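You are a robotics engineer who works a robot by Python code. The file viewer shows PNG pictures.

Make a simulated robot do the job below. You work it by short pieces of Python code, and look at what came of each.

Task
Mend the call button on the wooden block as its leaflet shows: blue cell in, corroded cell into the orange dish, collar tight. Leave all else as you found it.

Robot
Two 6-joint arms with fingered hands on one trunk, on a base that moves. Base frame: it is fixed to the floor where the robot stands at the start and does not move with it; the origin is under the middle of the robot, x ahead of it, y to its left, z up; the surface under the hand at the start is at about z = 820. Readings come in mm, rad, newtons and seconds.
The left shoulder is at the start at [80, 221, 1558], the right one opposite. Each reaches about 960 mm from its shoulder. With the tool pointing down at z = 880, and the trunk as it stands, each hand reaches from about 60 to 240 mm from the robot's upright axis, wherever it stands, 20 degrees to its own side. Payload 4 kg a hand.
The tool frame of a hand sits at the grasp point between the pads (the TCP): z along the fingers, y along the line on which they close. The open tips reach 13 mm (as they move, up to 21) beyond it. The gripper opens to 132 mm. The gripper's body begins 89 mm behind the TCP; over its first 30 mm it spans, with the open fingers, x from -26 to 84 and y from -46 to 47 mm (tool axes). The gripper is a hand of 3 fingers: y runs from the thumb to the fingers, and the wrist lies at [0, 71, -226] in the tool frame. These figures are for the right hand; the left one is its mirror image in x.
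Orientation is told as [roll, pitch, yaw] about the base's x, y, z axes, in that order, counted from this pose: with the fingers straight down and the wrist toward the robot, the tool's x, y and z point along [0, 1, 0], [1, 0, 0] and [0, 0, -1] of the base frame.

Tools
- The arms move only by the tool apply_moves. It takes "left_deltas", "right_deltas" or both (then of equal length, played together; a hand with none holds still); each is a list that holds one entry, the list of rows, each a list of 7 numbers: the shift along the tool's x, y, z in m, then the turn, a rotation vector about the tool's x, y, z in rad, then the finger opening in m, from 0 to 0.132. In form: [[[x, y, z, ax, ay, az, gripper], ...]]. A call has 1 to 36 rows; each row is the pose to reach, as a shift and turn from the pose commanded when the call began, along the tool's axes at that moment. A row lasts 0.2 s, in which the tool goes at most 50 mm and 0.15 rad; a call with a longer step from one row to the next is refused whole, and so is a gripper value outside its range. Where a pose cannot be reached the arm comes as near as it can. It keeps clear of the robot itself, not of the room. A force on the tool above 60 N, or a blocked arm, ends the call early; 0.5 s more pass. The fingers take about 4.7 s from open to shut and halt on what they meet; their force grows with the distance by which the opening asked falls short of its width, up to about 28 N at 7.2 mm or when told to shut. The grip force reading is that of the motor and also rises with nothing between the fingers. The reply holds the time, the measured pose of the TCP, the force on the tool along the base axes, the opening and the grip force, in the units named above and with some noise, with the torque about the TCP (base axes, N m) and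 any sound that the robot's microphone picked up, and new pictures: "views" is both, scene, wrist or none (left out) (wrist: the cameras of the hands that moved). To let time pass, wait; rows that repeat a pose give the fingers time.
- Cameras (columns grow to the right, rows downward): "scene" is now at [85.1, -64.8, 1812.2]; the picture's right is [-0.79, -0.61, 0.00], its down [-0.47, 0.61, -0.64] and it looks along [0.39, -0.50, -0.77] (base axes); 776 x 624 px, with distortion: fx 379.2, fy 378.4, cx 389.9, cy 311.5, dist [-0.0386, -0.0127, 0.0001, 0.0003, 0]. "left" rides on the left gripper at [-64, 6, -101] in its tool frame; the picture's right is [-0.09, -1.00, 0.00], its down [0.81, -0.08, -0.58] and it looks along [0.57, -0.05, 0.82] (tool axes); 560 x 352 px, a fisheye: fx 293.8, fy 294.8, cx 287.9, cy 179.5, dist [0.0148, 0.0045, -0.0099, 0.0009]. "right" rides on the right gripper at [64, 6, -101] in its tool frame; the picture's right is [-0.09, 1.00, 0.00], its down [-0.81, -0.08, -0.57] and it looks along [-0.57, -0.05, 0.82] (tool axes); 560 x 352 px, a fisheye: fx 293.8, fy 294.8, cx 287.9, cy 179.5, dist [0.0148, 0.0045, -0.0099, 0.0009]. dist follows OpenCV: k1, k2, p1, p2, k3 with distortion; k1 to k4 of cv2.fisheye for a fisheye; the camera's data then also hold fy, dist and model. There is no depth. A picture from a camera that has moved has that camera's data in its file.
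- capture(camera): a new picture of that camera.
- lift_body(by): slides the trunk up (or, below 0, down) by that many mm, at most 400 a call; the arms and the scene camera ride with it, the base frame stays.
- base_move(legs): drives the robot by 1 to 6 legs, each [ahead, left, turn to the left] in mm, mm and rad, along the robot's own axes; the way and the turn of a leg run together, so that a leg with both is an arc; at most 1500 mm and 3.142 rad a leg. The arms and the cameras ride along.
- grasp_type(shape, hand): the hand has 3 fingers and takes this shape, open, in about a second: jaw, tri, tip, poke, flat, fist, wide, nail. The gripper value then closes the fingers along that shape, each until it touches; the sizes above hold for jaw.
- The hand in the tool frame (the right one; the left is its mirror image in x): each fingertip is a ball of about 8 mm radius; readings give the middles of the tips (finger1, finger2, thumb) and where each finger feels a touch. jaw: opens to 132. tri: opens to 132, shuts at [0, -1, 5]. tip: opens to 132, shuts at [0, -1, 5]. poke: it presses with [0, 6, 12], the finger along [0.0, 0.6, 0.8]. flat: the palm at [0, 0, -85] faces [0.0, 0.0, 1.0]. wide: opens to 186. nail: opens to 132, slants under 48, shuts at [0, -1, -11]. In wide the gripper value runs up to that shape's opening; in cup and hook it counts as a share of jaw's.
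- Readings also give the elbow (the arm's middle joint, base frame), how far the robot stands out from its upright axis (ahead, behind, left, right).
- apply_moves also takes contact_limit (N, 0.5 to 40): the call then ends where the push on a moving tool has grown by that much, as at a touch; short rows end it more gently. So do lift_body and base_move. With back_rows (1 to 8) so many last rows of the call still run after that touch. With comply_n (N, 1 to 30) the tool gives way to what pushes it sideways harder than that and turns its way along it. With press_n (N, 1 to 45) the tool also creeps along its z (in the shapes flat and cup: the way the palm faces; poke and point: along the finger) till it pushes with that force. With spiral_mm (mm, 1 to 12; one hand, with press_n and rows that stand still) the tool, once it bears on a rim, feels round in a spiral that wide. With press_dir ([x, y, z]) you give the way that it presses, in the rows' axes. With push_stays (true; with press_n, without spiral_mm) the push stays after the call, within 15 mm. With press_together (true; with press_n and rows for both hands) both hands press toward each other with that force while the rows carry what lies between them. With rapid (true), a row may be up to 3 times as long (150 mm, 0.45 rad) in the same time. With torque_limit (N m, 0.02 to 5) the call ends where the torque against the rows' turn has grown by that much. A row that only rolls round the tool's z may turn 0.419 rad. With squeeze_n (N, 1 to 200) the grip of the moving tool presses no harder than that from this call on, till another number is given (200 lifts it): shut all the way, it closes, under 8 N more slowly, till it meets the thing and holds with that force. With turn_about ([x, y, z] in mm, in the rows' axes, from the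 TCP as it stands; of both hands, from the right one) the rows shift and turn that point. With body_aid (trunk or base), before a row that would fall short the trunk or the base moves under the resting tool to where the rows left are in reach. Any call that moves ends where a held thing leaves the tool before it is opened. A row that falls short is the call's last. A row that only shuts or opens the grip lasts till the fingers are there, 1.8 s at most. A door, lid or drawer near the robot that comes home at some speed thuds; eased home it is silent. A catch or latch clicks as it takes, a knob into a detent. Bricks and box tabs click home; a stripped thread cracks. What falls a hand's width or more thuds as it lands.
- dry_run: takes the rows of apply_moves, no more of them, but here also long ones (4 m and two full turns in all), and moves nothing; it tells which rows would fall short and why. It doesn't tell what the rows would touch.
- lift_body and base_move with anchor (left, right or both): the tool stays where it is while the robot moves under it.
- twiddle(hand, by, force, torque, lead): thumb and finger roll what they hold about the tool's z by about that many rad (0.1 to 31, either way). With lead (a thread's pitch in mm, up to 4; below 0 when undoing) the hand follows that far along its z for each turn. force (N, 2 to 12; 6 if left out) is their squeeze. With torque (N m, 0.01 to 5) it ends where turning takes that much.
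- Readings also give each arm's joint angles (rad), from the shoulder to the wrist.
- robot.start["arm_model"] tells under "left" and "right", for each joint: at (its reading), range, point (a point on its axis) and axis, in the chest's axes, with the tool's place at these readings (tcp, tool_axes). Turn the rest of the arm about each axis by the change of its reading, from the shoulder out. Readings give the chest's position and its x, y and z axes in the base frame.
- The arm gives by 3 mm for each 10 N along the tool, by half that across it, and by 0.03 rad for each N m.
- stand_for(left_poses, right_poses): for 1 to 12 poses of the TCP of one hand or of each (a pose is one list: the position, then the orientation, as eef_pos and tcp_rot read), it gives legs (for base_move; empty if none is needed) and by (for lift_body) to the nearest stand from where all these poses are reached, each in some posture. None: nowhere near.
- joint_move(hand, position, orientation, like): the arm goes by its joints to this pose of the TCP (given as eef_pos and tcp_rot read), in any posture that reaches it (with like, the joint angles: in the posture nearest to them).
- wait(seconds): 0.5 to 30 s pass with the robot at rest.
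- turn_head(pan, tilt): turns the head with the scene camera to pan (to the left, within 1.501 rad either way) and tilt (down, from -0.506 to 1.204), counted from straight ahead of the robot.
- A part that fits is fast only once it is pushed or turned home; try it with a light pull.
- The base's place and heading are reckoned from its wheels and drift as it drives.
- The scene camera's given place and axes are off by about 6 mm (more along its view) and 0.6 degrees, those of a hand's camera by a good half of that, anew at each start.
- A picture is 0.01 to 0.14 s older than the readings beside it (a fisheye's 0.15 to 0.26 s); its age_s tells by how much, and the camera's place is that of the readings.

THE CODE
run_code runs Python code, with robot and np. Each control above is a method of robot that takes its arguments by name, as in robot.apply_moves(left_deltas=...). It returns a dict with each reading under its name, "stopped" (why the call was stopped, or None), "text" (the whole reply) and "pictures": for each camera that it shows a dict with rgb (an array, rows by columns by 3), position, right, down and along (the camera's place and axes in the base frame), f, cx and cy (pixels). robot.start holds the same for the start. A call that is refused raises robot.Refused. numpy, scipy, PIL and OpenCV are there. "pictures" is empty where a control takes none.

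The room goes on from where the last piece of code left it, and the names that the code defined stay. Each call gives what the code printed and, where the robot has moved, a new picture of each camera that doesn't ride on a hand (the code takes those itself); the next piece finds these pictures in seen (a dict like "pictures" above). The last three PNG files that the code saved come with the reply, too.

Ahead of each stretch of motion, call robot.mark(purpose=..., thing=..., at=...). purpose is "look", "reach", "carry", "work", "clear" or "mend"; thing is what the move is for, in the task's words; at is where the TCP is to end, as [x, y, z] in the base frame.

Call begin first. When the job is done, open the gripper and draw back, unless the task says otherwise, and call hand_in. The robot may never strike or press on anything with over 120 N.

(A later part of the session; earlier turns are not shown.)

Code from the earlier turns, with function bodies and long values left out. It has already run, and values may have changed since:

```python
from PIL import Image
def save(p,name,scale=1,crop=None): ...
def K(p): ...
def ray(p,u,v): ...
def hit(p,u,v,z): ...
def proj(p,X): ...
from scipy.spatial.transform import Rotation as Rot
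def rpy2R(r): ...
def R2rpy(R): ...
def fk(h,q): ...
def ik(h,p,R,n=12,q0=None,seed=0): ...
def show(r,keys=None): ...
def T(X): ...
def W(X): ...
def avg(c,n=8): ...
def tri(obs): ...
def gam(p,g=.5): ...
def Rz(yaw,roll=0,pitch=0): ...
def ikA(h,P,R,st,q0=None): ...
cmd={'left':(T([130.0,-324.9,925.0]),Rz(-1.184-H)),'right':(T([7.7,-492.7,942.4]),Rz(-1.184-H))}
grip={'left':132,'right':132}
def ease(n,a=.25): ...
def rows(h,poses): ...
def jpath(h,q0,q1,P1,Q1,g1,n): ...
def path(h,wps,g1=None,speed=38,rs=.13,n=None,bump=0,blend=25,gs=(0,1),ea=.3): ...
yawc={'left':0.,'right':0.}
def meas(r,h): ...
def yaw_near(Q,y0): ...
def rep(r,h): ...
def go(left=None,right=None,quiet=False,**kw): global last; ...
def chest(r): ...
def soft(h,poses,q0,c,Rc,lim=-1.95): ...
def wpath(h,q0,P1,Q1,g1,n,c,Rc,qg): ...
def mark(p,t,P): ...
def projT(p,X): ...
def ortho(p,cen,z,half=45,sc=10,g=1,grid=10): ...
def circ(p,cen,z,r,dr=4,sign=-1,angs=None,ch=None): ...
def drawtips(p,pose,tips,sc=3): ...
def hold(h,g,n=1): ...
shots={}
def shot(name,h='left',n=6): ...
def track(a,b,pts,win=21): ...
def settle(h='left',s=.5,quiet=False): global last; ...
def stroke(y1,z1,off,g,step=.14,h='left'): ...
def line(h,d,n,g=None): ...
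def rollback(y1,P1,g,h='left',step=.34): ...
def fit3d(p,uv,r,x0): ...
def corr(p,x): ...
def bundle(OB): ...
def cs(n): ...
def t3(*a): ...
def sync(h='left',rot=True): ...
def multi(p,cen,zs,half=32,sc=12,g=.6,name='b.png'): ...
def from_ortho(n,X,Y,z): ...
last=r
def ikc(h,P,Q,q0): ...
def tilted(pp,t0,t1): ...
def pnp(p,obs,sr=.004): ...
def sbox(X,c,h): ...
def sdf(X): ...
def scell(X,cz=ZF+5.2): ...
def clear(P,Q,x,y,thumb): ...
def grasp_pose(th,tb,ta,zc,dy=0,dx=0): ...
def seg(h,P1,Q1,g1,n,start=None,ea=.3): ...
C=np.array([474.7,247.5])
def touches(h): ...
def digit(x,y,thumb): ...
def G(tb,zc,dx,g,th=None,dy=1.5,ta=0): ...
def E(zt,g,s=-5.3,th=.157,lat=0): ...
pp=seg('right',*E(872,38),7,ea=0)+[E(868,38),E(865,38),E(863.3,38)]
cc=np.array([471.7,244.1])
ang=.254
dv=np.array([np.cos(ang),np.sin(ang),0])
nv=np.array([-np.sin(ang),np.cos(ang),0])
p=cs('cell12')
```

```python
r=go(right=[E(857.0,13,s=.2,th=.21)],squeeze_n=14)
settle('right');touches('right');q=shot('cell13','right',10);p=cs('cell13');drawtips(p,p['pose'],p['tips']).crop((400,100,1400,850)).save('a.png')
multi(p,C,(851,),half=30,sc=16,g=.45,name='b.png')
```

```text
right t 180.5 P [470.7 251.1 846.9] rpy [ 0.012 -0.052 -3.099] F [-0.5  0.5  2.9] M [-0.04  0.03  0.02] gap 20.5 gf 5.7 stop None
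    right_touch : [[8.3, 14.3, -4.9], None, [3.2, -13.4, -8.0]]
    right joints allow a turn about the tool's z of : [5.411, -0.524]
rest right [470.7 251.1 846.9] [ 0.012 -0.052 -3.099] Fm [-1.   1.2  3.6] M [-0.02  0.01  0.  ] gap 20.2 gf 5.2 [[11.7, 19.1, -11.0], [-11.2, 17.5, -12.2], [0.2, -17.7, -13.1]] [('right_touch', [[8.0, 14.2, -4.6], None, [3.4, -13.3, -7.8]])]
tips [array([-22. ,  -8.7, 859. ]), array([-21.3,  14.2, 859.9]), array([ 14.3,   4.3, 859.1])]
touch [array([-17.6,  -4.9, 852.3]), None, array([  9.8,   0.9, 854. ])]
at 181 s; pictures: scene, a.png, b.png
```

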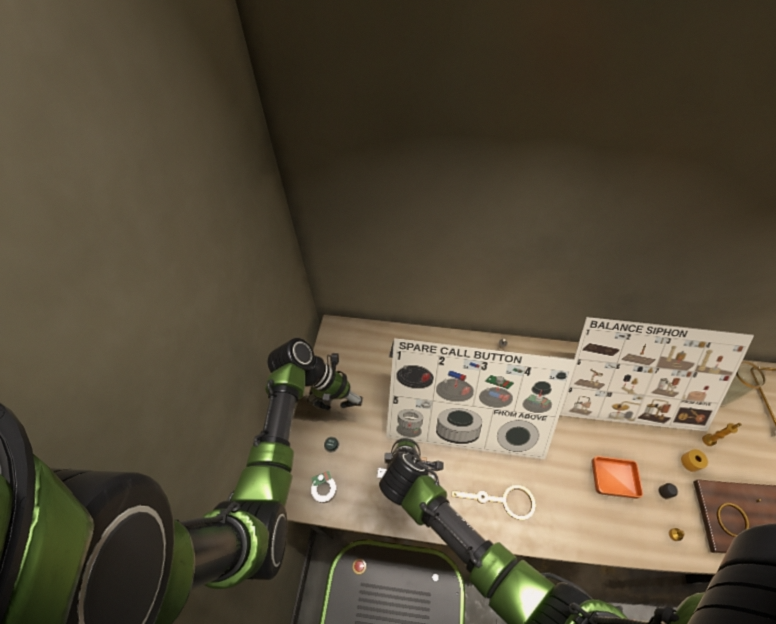

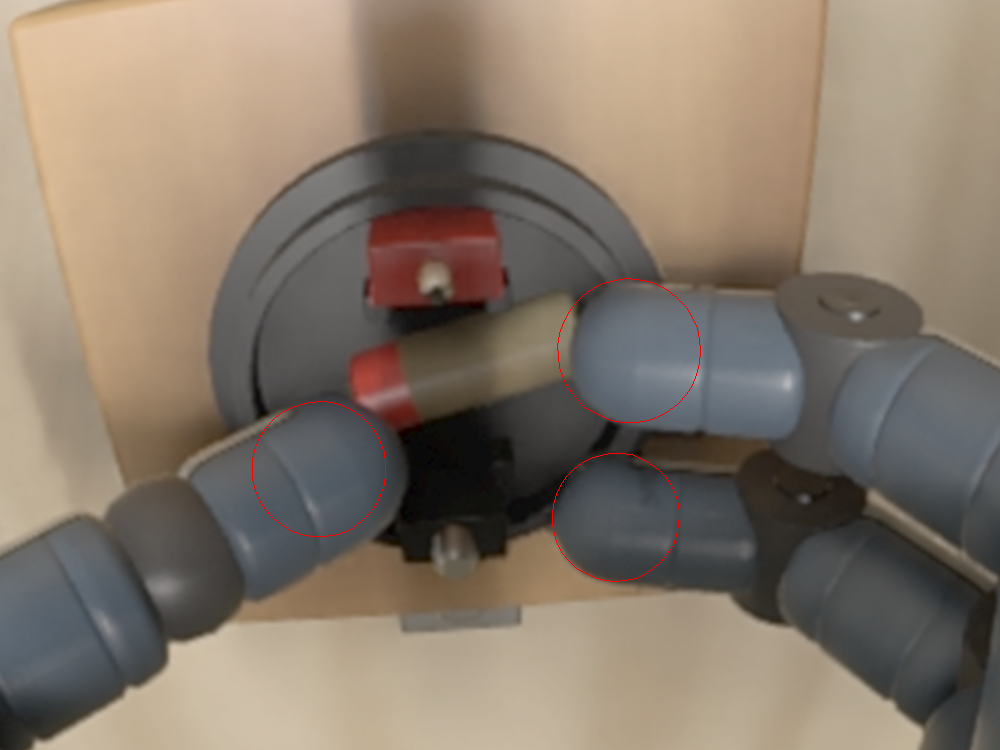

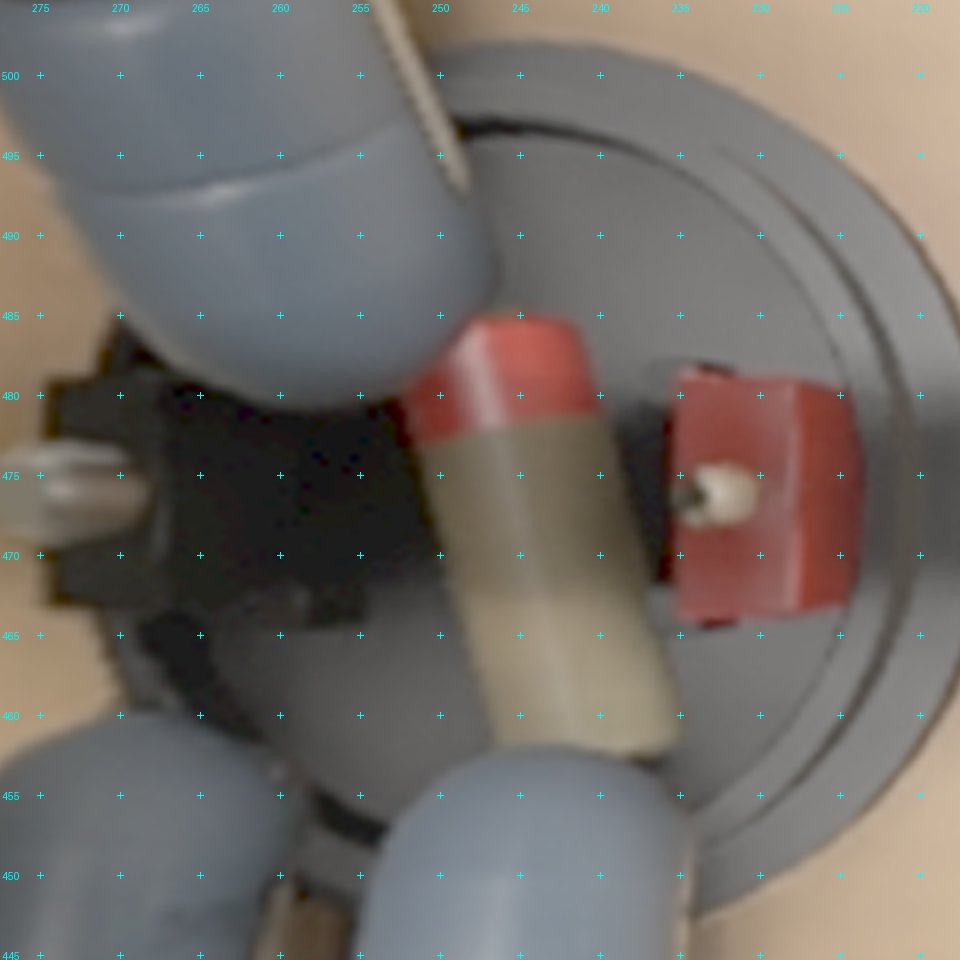

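```python
P,Q=cmd['right']
mark('carry','corroded cell',P+[0,0,8])
r=go(right=[(P+[0,0,dz],Q,13) for dz in(1,2.5,4.5,6.5,8)])
settle('right');touches('right');q=shot('cell14','right',10);p=cs('cell14');drawtips(p,p['pose'],p['tips']).crop((400,100,1400,850)).save('a.png')
```

```text
right t 182.6 P [469.5 249.1 853.4] rpy [ 0.012 -0.052 -3.099] F [-0.3  0.6 -0.3] M [-0.02  0.03  0.01] gap 17.6 gf 12.6 stop None
    right_touch : [[6.8, 14.0, -3.1], None, [5.1, -13.3, -3.0]]
    right joints allow a turn about the tool's z of : [5.411, -0.524]
rest right [469.5 249.2 853.5] [ 0.012 -0.052 -3.099] Fm [-0.2  0.2  0. ] M [0.01 0.05 0.03] gap 16.1 gf 13.2 [[11.7, 18.4, -9.9], [-12.4, 11.5, -13.3], [-0.2, -16.0, -13.4]] [('right_touch', [[7.1, 15.2, -1.9], None, [5.2, -14.5, -2.9]])]
tips [array([-22.6, -10.6, 864.5]), array([-16.5,  13.8, 867.2]), array([ 11.4,   2.8, 866. ])]
touch [array([-20. ,  -6. , 856.3]), None, array([  9.6,  -2.8, 855.7])]
at 183 s; pictures: scene, a.png
```

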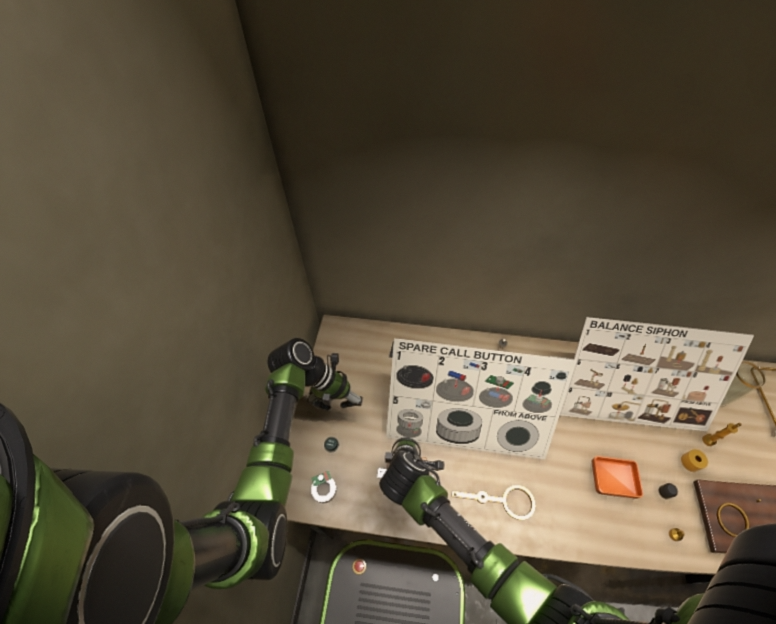

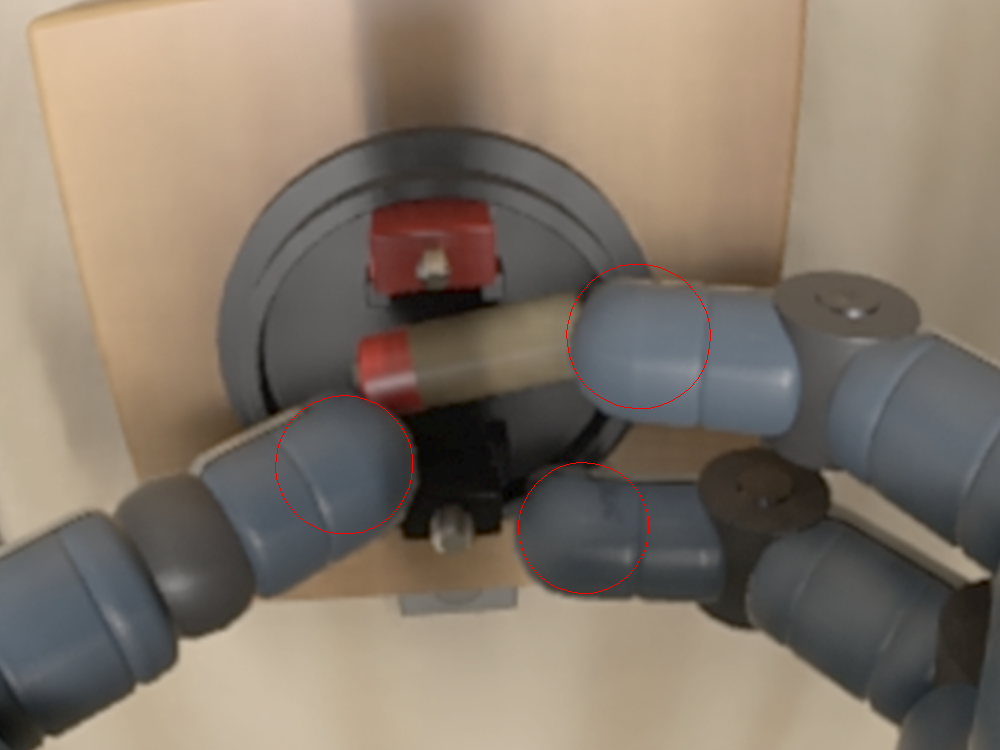

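```python
P,Q=cmd['right']
mark('carry','corroded cell',P+[0,0,8])
r=go(right=[(P+[0,0,dz],Q,13) for dz in(2,5,8)])
settle('right');touches('right');q=shot('cell15','right',10);p=cs('cell15')
o=Image.new('RGB',(1400,600))
for i,n in enumerate(('cell14','cell15')): o.paste(Image.fromarray(gam(shots[n],.5)['rgb']).crop((230,105,346,205)).resize((696,600),Image.LANCZOS),(700*i,0))
o.save('a.png')
```

```text
right t 184.3 P [469.8 249.3 862.7] rpy [ 0.012 -0.052 -3.099] F [ 0.1  0.3 -0.4] M [-0.02  0.01  0.  ] gap 15.3 gf 8.5 stop None
    right_touch : [[7.4, 15.2, -1.3], None, [5.6, -13.9, -2.3]]
    right joints allow a turn about the tool's z of : [5.411, -0.524]
rest right [469.8 249.3 862.7] [ 0.012 -0.052 -3.099] Fm [ 0.  -0.1 -0. ] M [ 0.03 -0.01  0.01] gap 14.9 gf 8.4 [[11.7, 18.4, -9.9], [-11.6, 10.8, -13.9], [-0.5, -15.3, -11.9]] [('right_touch', [[7.1, 14.2, -2.8], None, [4.8, -14.3, -2.3]])]
tips [array([-22.3, -10.5, 873.7]), array([-15.5,  13.1, 877. ]), array([ 10.9,   3.1, 873.8])]
touch [array([-18.7,  -5.8, 866.3]), None, array([  9.6,  -2.3, 864.3])]
at 185 s; pictures: scene, a.png
```

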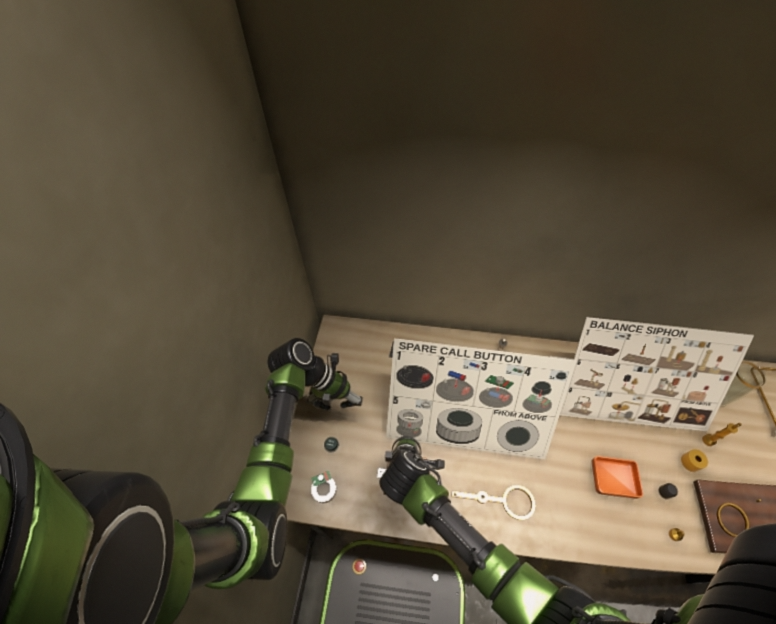

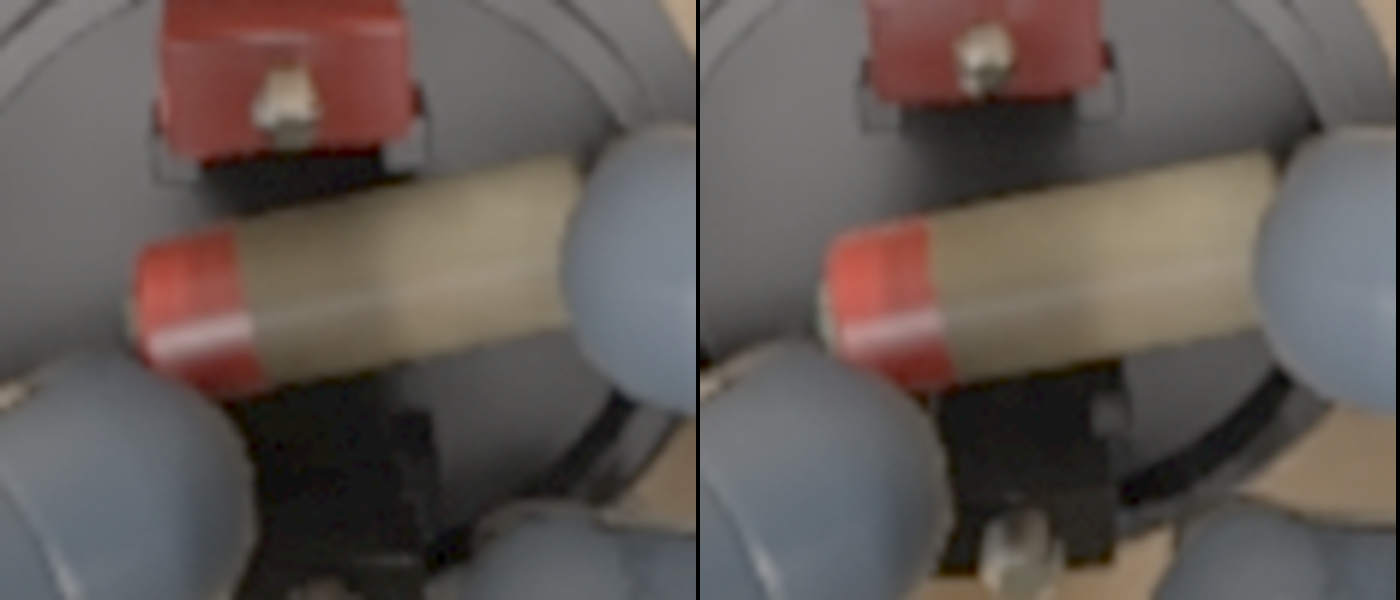

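```python
S5=avg('scene');print([T(hit(S5,u,v,836)).round() for u,v in[(593,457),(637,461),(643,499),(597,495)]],T(hit(S5,331,443,834)))
DD=np.array([536,-282.])
P,Q=cmd['right'];yawc['right']=yaw_near(Q,3.1);Qrel=Rz(yawc['right']).T@Q
pp=[(a,b@Qrel,0) for a,b,g in path('right',[(P+[0,0,16],yawc['right']),(P+[3,-40,20],3.1),([*DD,872],1.9)],speed=30,blend=14)]
dr=robot.dry_run(right_deltas=rows('right',pp))['text'];print(len(pp),dr)
if 'every row' in dr:
    mark('carry','corroded cell',[*DD,829])
    r=go(right=pp,squeeze_n=10)
    settle('right');q=shot('dish0','right',6);p=cs('dish0');drawtips(p,p['pose'],p['tips']).save('a.png')
    ortho(p,DD,836,75,6,.7).save('b.png')
```

```text
[array([ 587., -240.,  836.]), array([ 588., -355.,  836.]), array([ 494., -349.,  836.]), array([ 492., -234.,  836.])] [539.645 443.652 834.   ]
25 every row is in reach
right fingertips at the last pose, as now bent (base frame): [[-53.0, -581.0, 883.0], [-43.0, -605.0, 886.0], [-72.0, -613.0, 883.0]]
right t 190.7 P [ 533.8 -280.7  871.9] rpy [ 0.011 -0.058  1.904] F [-0.2  0.2  0. ] M [-0.01 -0.02 -0.02] gap 14.9 gf 10.2 stop None
    right_touch : [[7.7, 14.0, -2.8], None, [4.4, -14.1, -2.0]]
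    right joints allow a turn about the tool's z of : [5.585, -0.349]
rest right [ 533.6 -280.1  872.2] [ 0.015 -0.058  1.905] Fm [-0.4 -0.3  0.2] M [ 0.01  0.04 -0.03] gap 14.9 gf 9.6 [[11.7, 18.4, -9.9], [-11.6, 10.8, -13.9], [-0.5, -15.3, -11.9]] [('right_touch', [[6.9, 14.1, -3.1], None, [5.4, -14.0, -1.2]])]
at 191 s; pictures: scene, a.png, b.png
```

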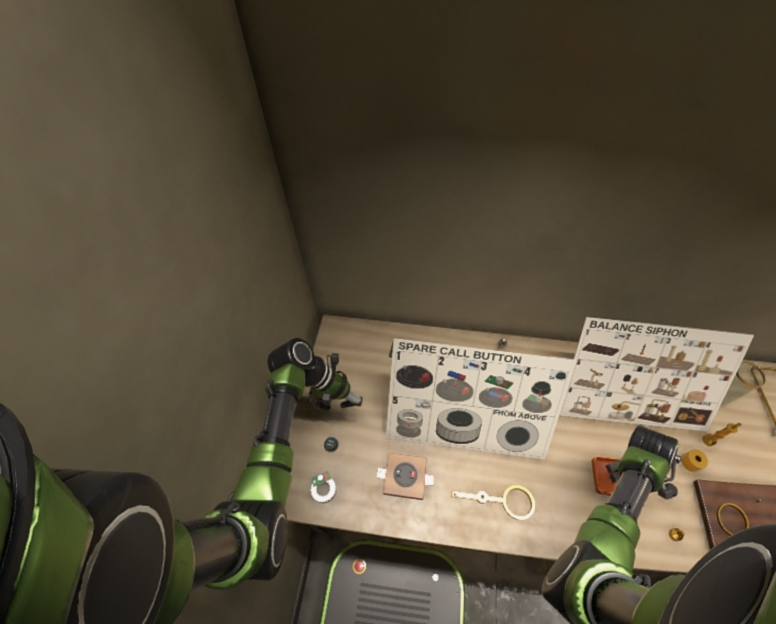

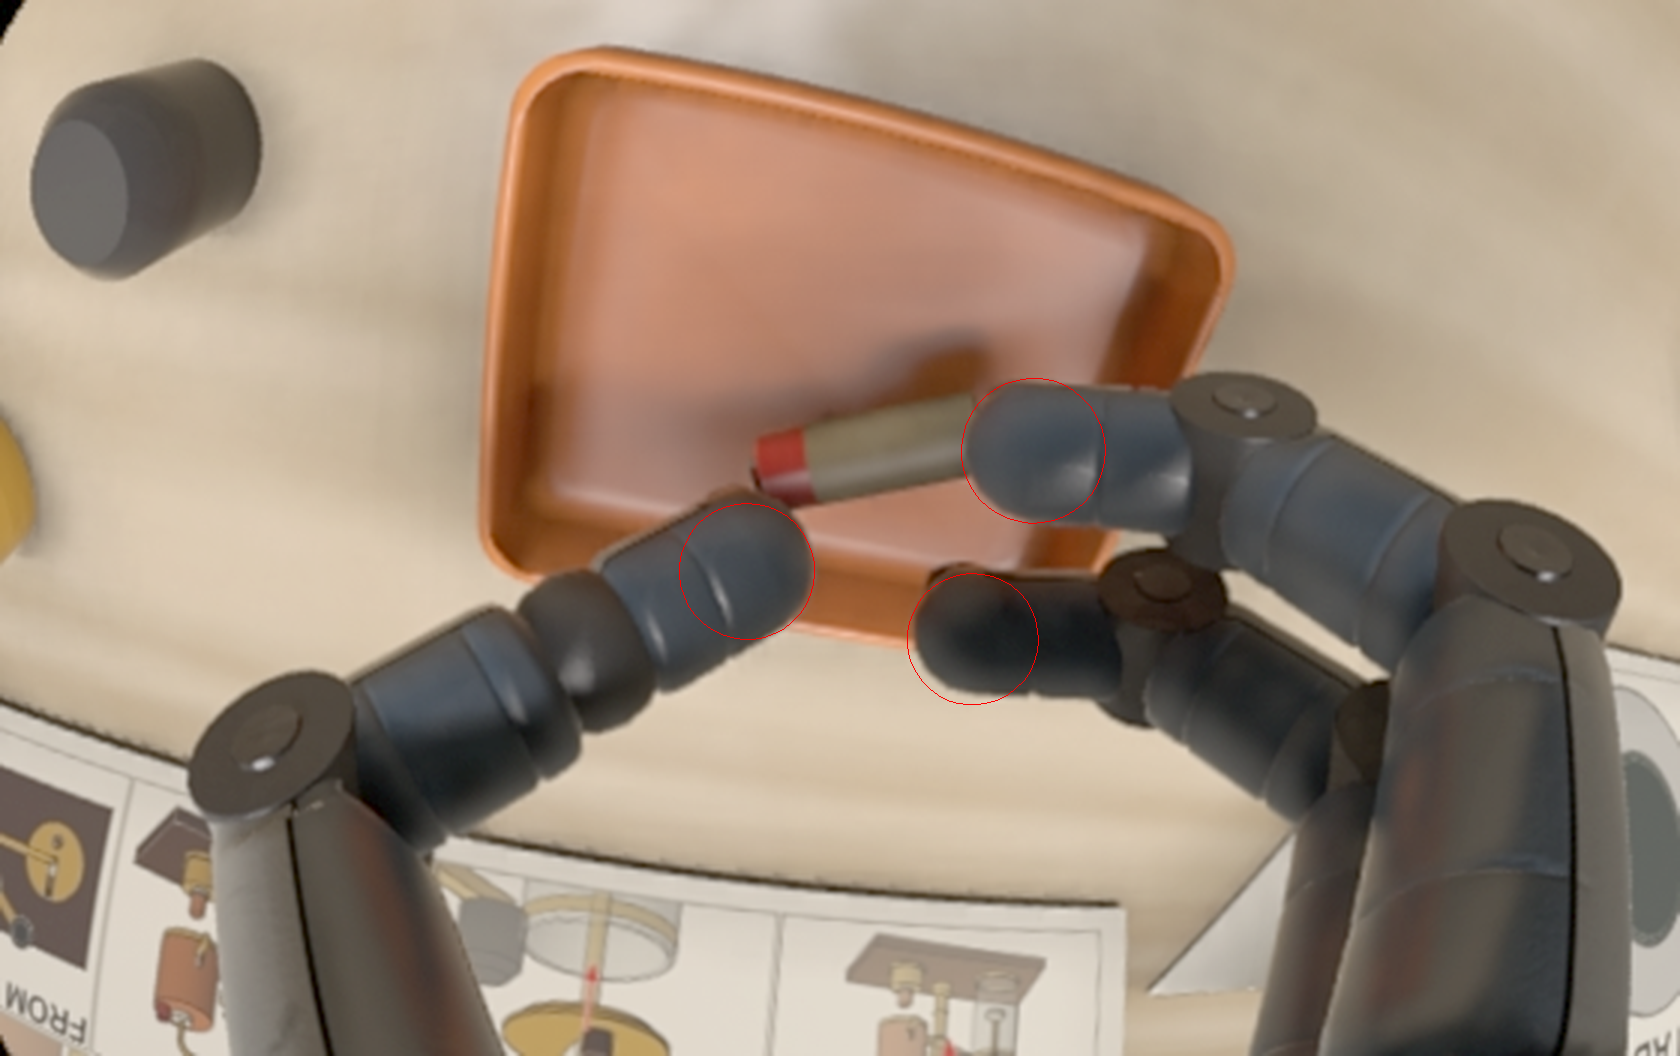

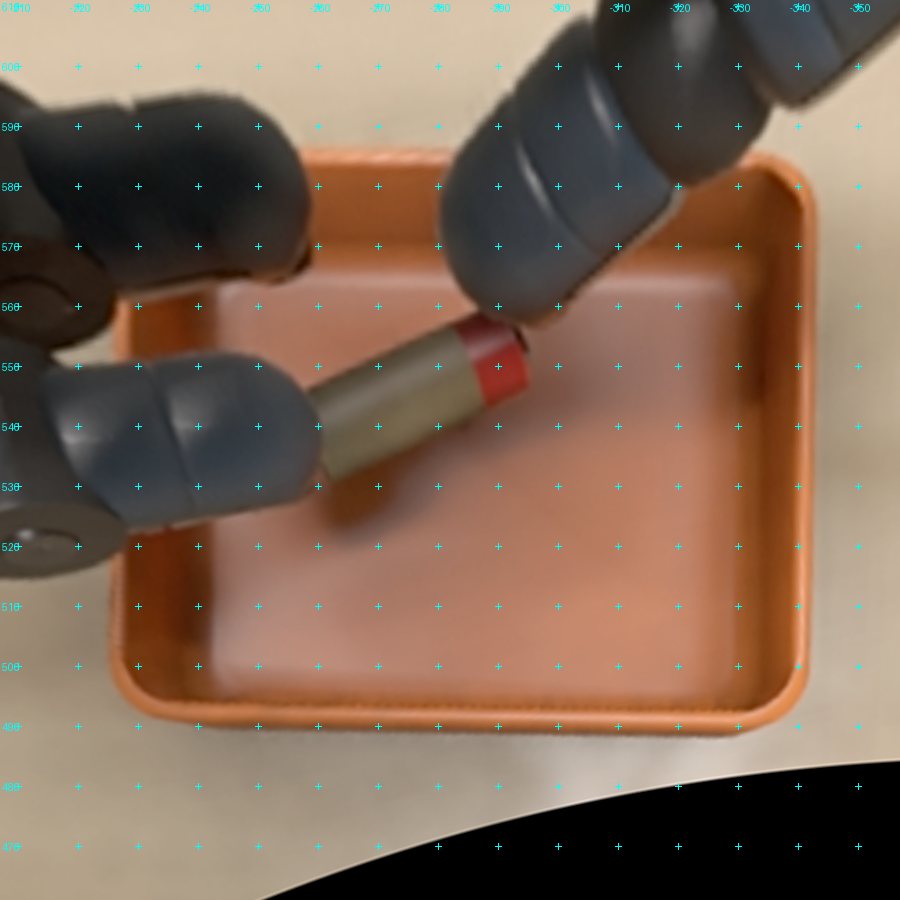

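```python
P,Q=cmd['right'];d=np.array([541,-292,0])-meas(last,'right')[0]*[1,1,0]
r=go(right=[(P+d*s+[0,0,-dz],Q,0) for s,dz in[(.3,4),(.7,11),(1,19),(1,26),(1,32),(1,36),(1,39),(1,41),(1,43),(1,45),(1,47)]],contact_limit=1.5)
q=shot('dish1','right',3);save(gam(q,.7),'a.png',2)
P=meas(r,'right')[0];print(P)
if P[2]<835:
    cmd['right']=(P,Q)
    mark('clear','corroded cell',P+[0,0,75])
    r=go(right=[(P,Q,32),(P+[0,0,.5],Q,32)]+[(P+[0,0,dz],Q,32) for dz in(5,16,35,55,69,75)])
    if r['stopped']:
        grip['right']=32;r=go(right=seg('right',P+[0,0,75],Q,32,5))
    settle('right');q=shot('dish2','right',3);save(gam(q,.7),'b.png',2)
```

```text
right t 194.4 P [ 543.1 -294.1  828.5] rpy [ 0.015 -0.058  1.905] F [-0.  -0.5 -0.5] M [-0.01  0.01 -0.02] gap 15.7 gf 10.3 stop stopped in row 11 (right hand): the force on the tool changed by as much as was asked; the commanded pose now lies on the row's line, as far along as the tool got
    right_touch : [[6.2, 15.2, -3.2], None, [5.4, -14.0, -2.7]]
    right joints allow a turn about the tool's z of : [1.222, -0.349]
    stopped in row 11 (right hand) : the force on the tool changed by as much as was asked; the commanded pose now lies on the row's line, as far along as the tool got
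[ 543.084 -294.091  828.5  ]
right t 197.3 P [ 541.8 -293.7  904.9] rpy [ 0.016 -0.057  1.906] F [-0.9 -0.8 -0.6] M [0.   0.01 0.01] gap 31.8 gf 0.1 stop None
    right joints allow a turn about the tool's z of : [5.585, -0.349]
rest right [ 541.9 -293.7  905. ] [ 0.014 -0.057  1.904] Fm [ 0.3  0.4 -0.2] M [0.   0.01 0.01] gap 31.8 gf 0.1 [[11.5, 23.3, -10.5], [-11.6, 23.1, -11.6], [0.5, -24.9, -12.6]] []
at 198 s; pictures: scene, a.png, b.png
```

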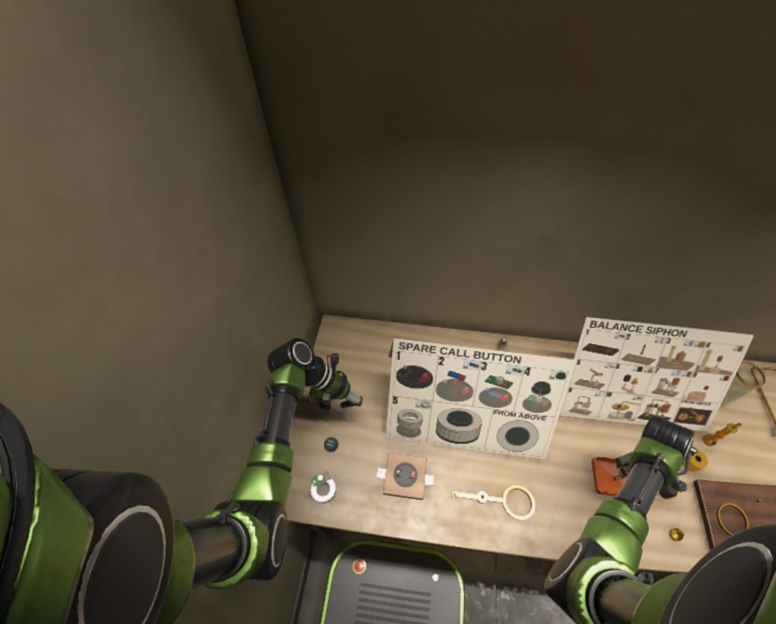

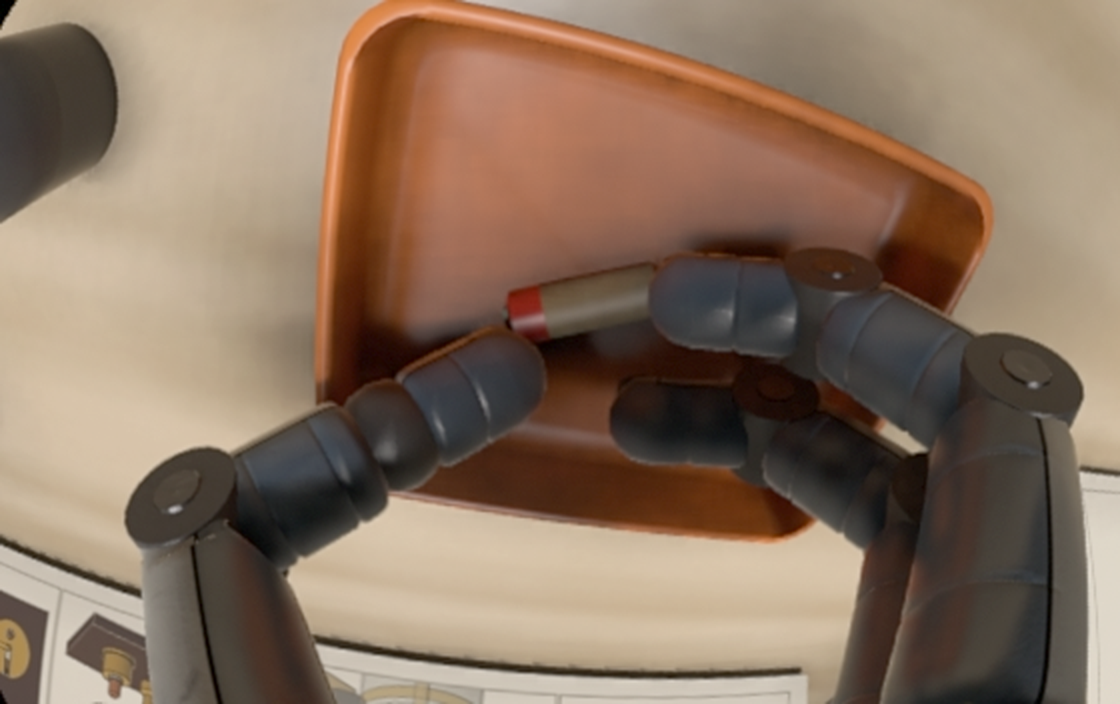

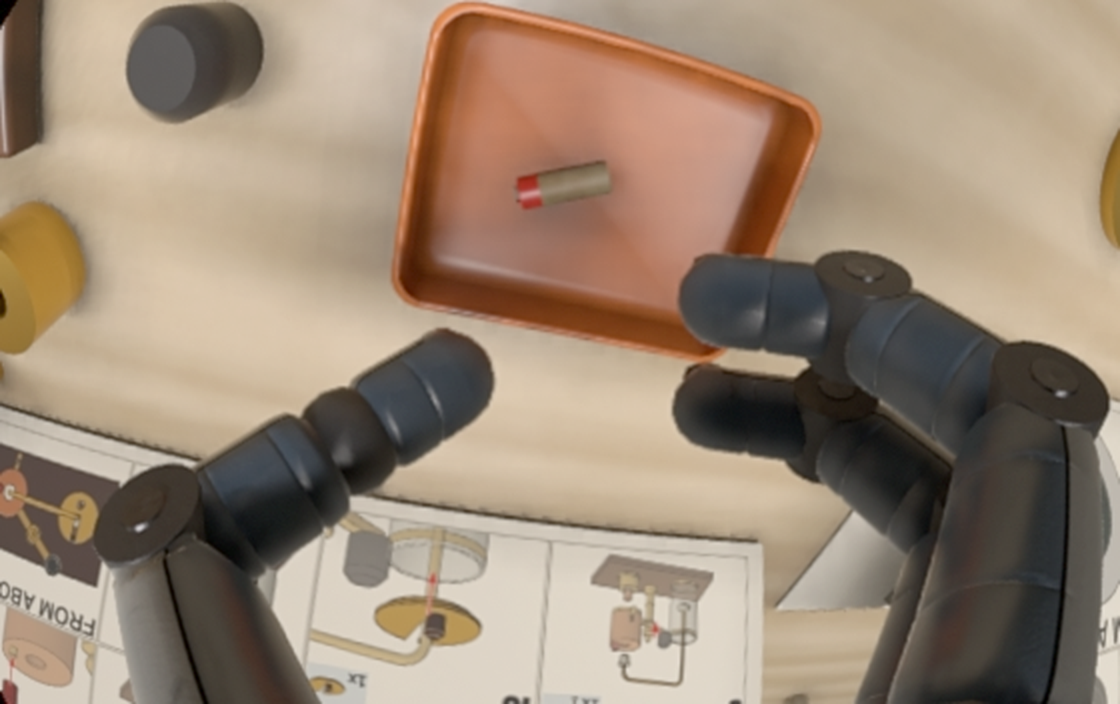

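```python
c,Rc=chest(last);qL=last['left_joint angles'];qR=last['right_joint angles'];print(qL,qR)
print('leaflet BL',T(hit(cs('l0'),1332/3,447/3,822)))
S5=avg('scene');d=T(ray(S5,393,338.5));o=T(S5['position']);print('TL',o+d*(1080-o[2])/d[2],'mat',T(hit(S5,389,356.5,822)),'BLs',T(hit(S5,387,437,822)))
def ikz(h,P,Q,q0,dz):
    s=ik(h,Rc.T@(np.array(P)-c-[0,0,dz]),Rc.T@Q,n=1,q0=q0)
    return (s[0].round(2),(c+[0,0,dz]+Rc@fk(h,s[0])[2][3]).round()) if s else None
for dz in(-260,-290,-320):
    print(dz,'R',ikz('right',*meas(last,'right'),qR,dz));print('   L',ikz('left',*meas(last,'left'),qL,dz))
    print('   L760',ikz('left',[750,432,910],Rz(np.pi/2),qL,dz))
    for X in(850,865): print('   cell',X,ikz('left',[X,310,822],Rz(np.pi/2),[0,.9,0,.6,.7,-1.5,1.6],dz))
```

```text
[0.126, 0.049, 0.0, 1.44, 0.688, -1.59, 1.412] [0.691, 0.082, 0.0, 1.365, -0.414, -0.929, -2.429]
leaflet BL [568.5   305.348 822.   ]
TL [ 728.371  303.206 1080.   ] mat [827.963 326.539 822.   ] BLs [579.214 299.348 822.   ]
-260 R (array([ 0.69,  0.19,  0.  ,  2.01, -0.33, -1.64, -2.71]), array([293., -51., 964.]))
   L None
   L760 (array([ 0.07,  0.53,  0.  ,  1.49,  0.77, -1.96,  1.81]), array([ 427.,  476., 1021.]))
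   cell 850 (array([-0.13,  0.87,  0.  ,  0.62,  0.7 , -1.43,  1.61]), array([ 515.,  421., 1113.]))
   cell 865 (array([-0.13,  1.02,  0.  ,  0.32,  0.72, -1.32,  1.51]), array([ 543.,  418., 1163.]))
-290 R (array([ 0.69,  0.23,  0.  ,  2.05, -0.34, -1.72, -2.73]), array([305., -61., 939.]))
   L None
   L760 None
   cell 850 (array([-0.13,  0.85,  0.  ,  0.75,  0.69, -1.52,  1.68]), array([ 509.,  421., 1076.]))
   cell 865 (array([-0.13,  0.94,  0.  ,  0.58,  0.7 , -1.45,  1.62]), array([ 528.,  420., 1104.]))
-320 R (array([ 0.69,  0.28,  0.  ,  2.09, -0.34, -1.8 , -2.76]), array([319., -72., 916.]))
   L None
   L760 None
   cell 850 (array([-0.13,  0.84,  0.  ,  0.85,  0.69, -1.59,  1.74]), array([ 508.,  421., 1044.]))
   cell 865 (array([-0.13,  0.91,  0.  ,  0.71,  0.69, -1.54,  1.69]), array([ 524.,  420., 1067.]))
at 198 s; pictures: none, as the robot has not moved
```

```python
cmd['left']=(np.array([600.4,441.2,919.1]),Rz(np.pi/2,-.002))
BC=np.array([850,304.])
mark('reach','blue cell',[*BC,862])
pp=path('left',[([750,425,912],1.68)],speed=36)
dr=robot.dry_run(left_deltas=rows('left',pp))['text'];print(dr)
if 'every row' in dr:
    r=go(pp)
    r=robot.lift_body(by=-262,anchor='both');last=r;rep(r,'left');rep(r,'right');show(r,['joint angles','elbow','chest pos'])
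    settle();p=shot('blue0');save(gam(p,.6),'a.png',2.5)
```

```text
every row is in reach
left fingertips at the last pose, as now bent (base frame): [[699.0, -535.0, 924.0], [688.0, -514.0, 924.0], [659.0, -543.0, 925.0]]
left t 199.6 P [748.6 422.2 913.5] rpy [ 0.002 -0.001  1.681] F [-0.4  0.7  0.1] M [ 0.02 -0.03  0.  ] gap 21.8 gf 0.1 stop None
    left joints allow a turn about the tool's z of : [0.524, -1.222]
left t 204.1 P [748.  424.3 913.8] rpy [-0.002 -0.003  1.679] F [ 0.6 -0.6  0.6] M [-0.01  0.    0.  ] gap 21.8 gf 0.0 stop None
right t 204.1 P [ 542.4 -293.8  904.3] rpy [ 0.013 -0.057  1.905] F [-0.1 -0.6 -0.1] M [ 0.02 -0.01  0.  ] gap 31.8 gf 0.2 stop None
left_joint angles : [0.056, 0.496, 0.0, 1.571, 0.747, -1.915, 1.932]
left_elbow : [592.7, -207.4, 1010.7]
right_joint angles : [0.695, 0.183, 0.0, 2.025, -0.326, -1.642, -2.714]
right_elbow : [63.1, -288.8, 963.6]
chest position : [268.8, -33.5, 1324.6]
rest left [748.  424.4 913.4] [ 0.    -0.003  1.679] Fm [ 0.3 -0.2  0.3] M [-0.01 -0.02 -0.02] gap 21.8 gf 0.1 [[-11.5, 19.2, -10.3], [12.1, 18.4, -10.7], [-0.1, -19.3, -11.8]] []
at 205 s; pictures: scene, a.png
```

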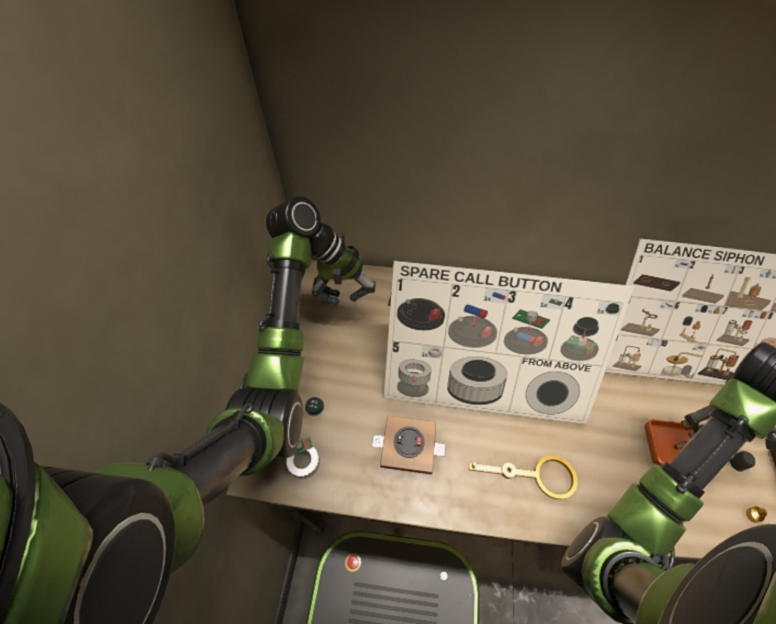

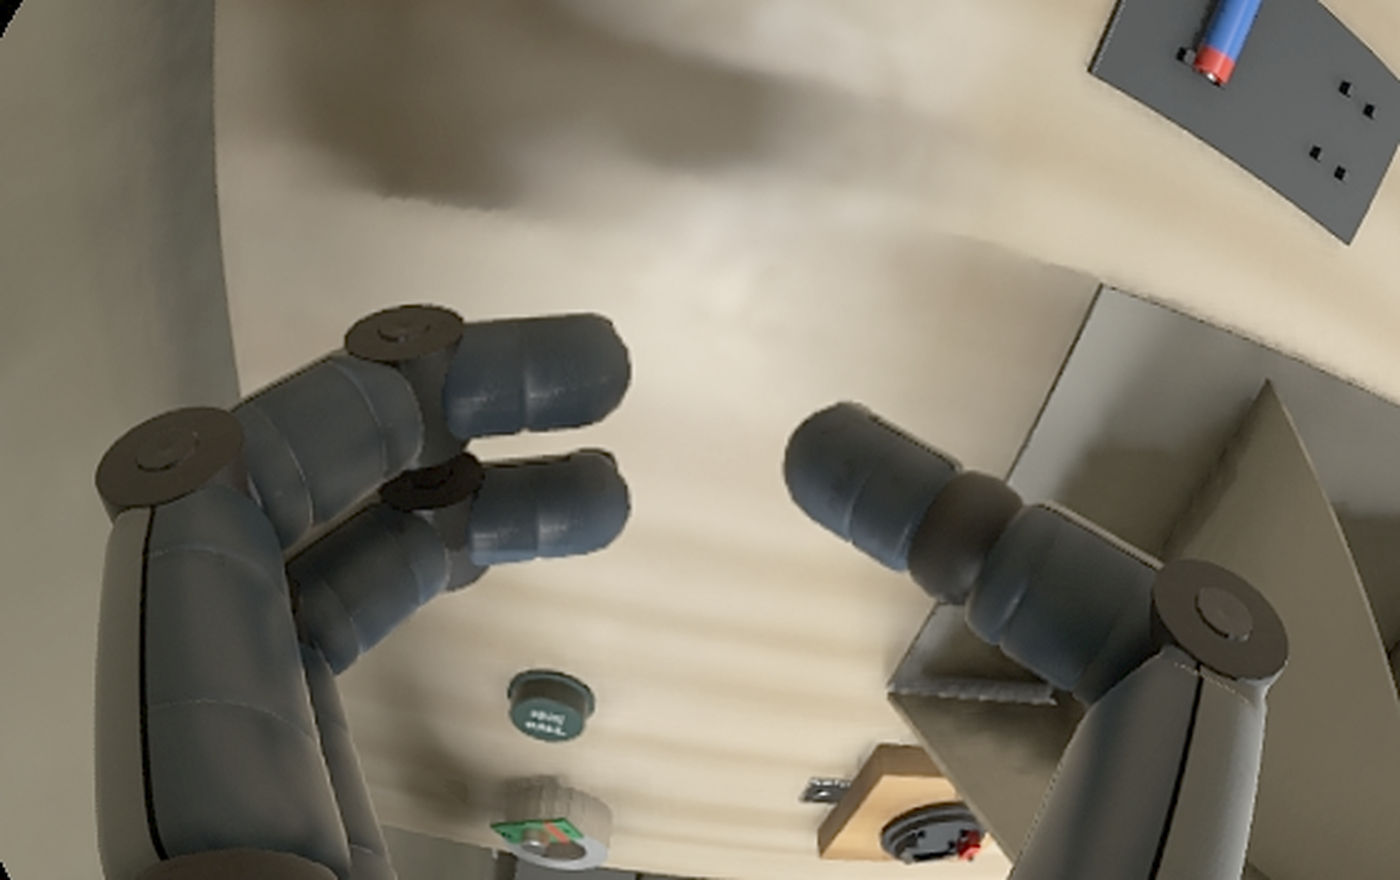

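```python
p=shots['blue0']
print(p.keys())
save(p,'blue0.png',3)
s=robot.capture(camera='scene')
ps=s['pictures']['scene']
save(ps,'scene_now.png',2)
print(cmd, yawc, grip)
import inspect
```

```text
dict_keys(['position', 'right', 'down', 'along', 'f', 'cx', 'cy', 'fy', 'dist', 'model', 'age_s', 'rgb', 'pose', 'tips', 'hand'])
{'left': (array([750., 425., 912.]), array([[-0.994, -0.109,  0.   ],
       [-0.109,  0.994,  0.   ],
       [ 0.   ,  0.   , -1.   ]])), 'right': (array([ 543.084, -294.091,  903.5  ]), array([[-0.946, -0.323, -0.031],
       [-0.324,  0.945,  0.051],
       [ 0.013,  0.059, -0.998]]))} {'left': np.float64(1.68), 'right': np.float64(1.9)} {'left': np.float64(22.0), 'right': 32}
at 205 s; pictures: blue0.png, scene_now.png
```

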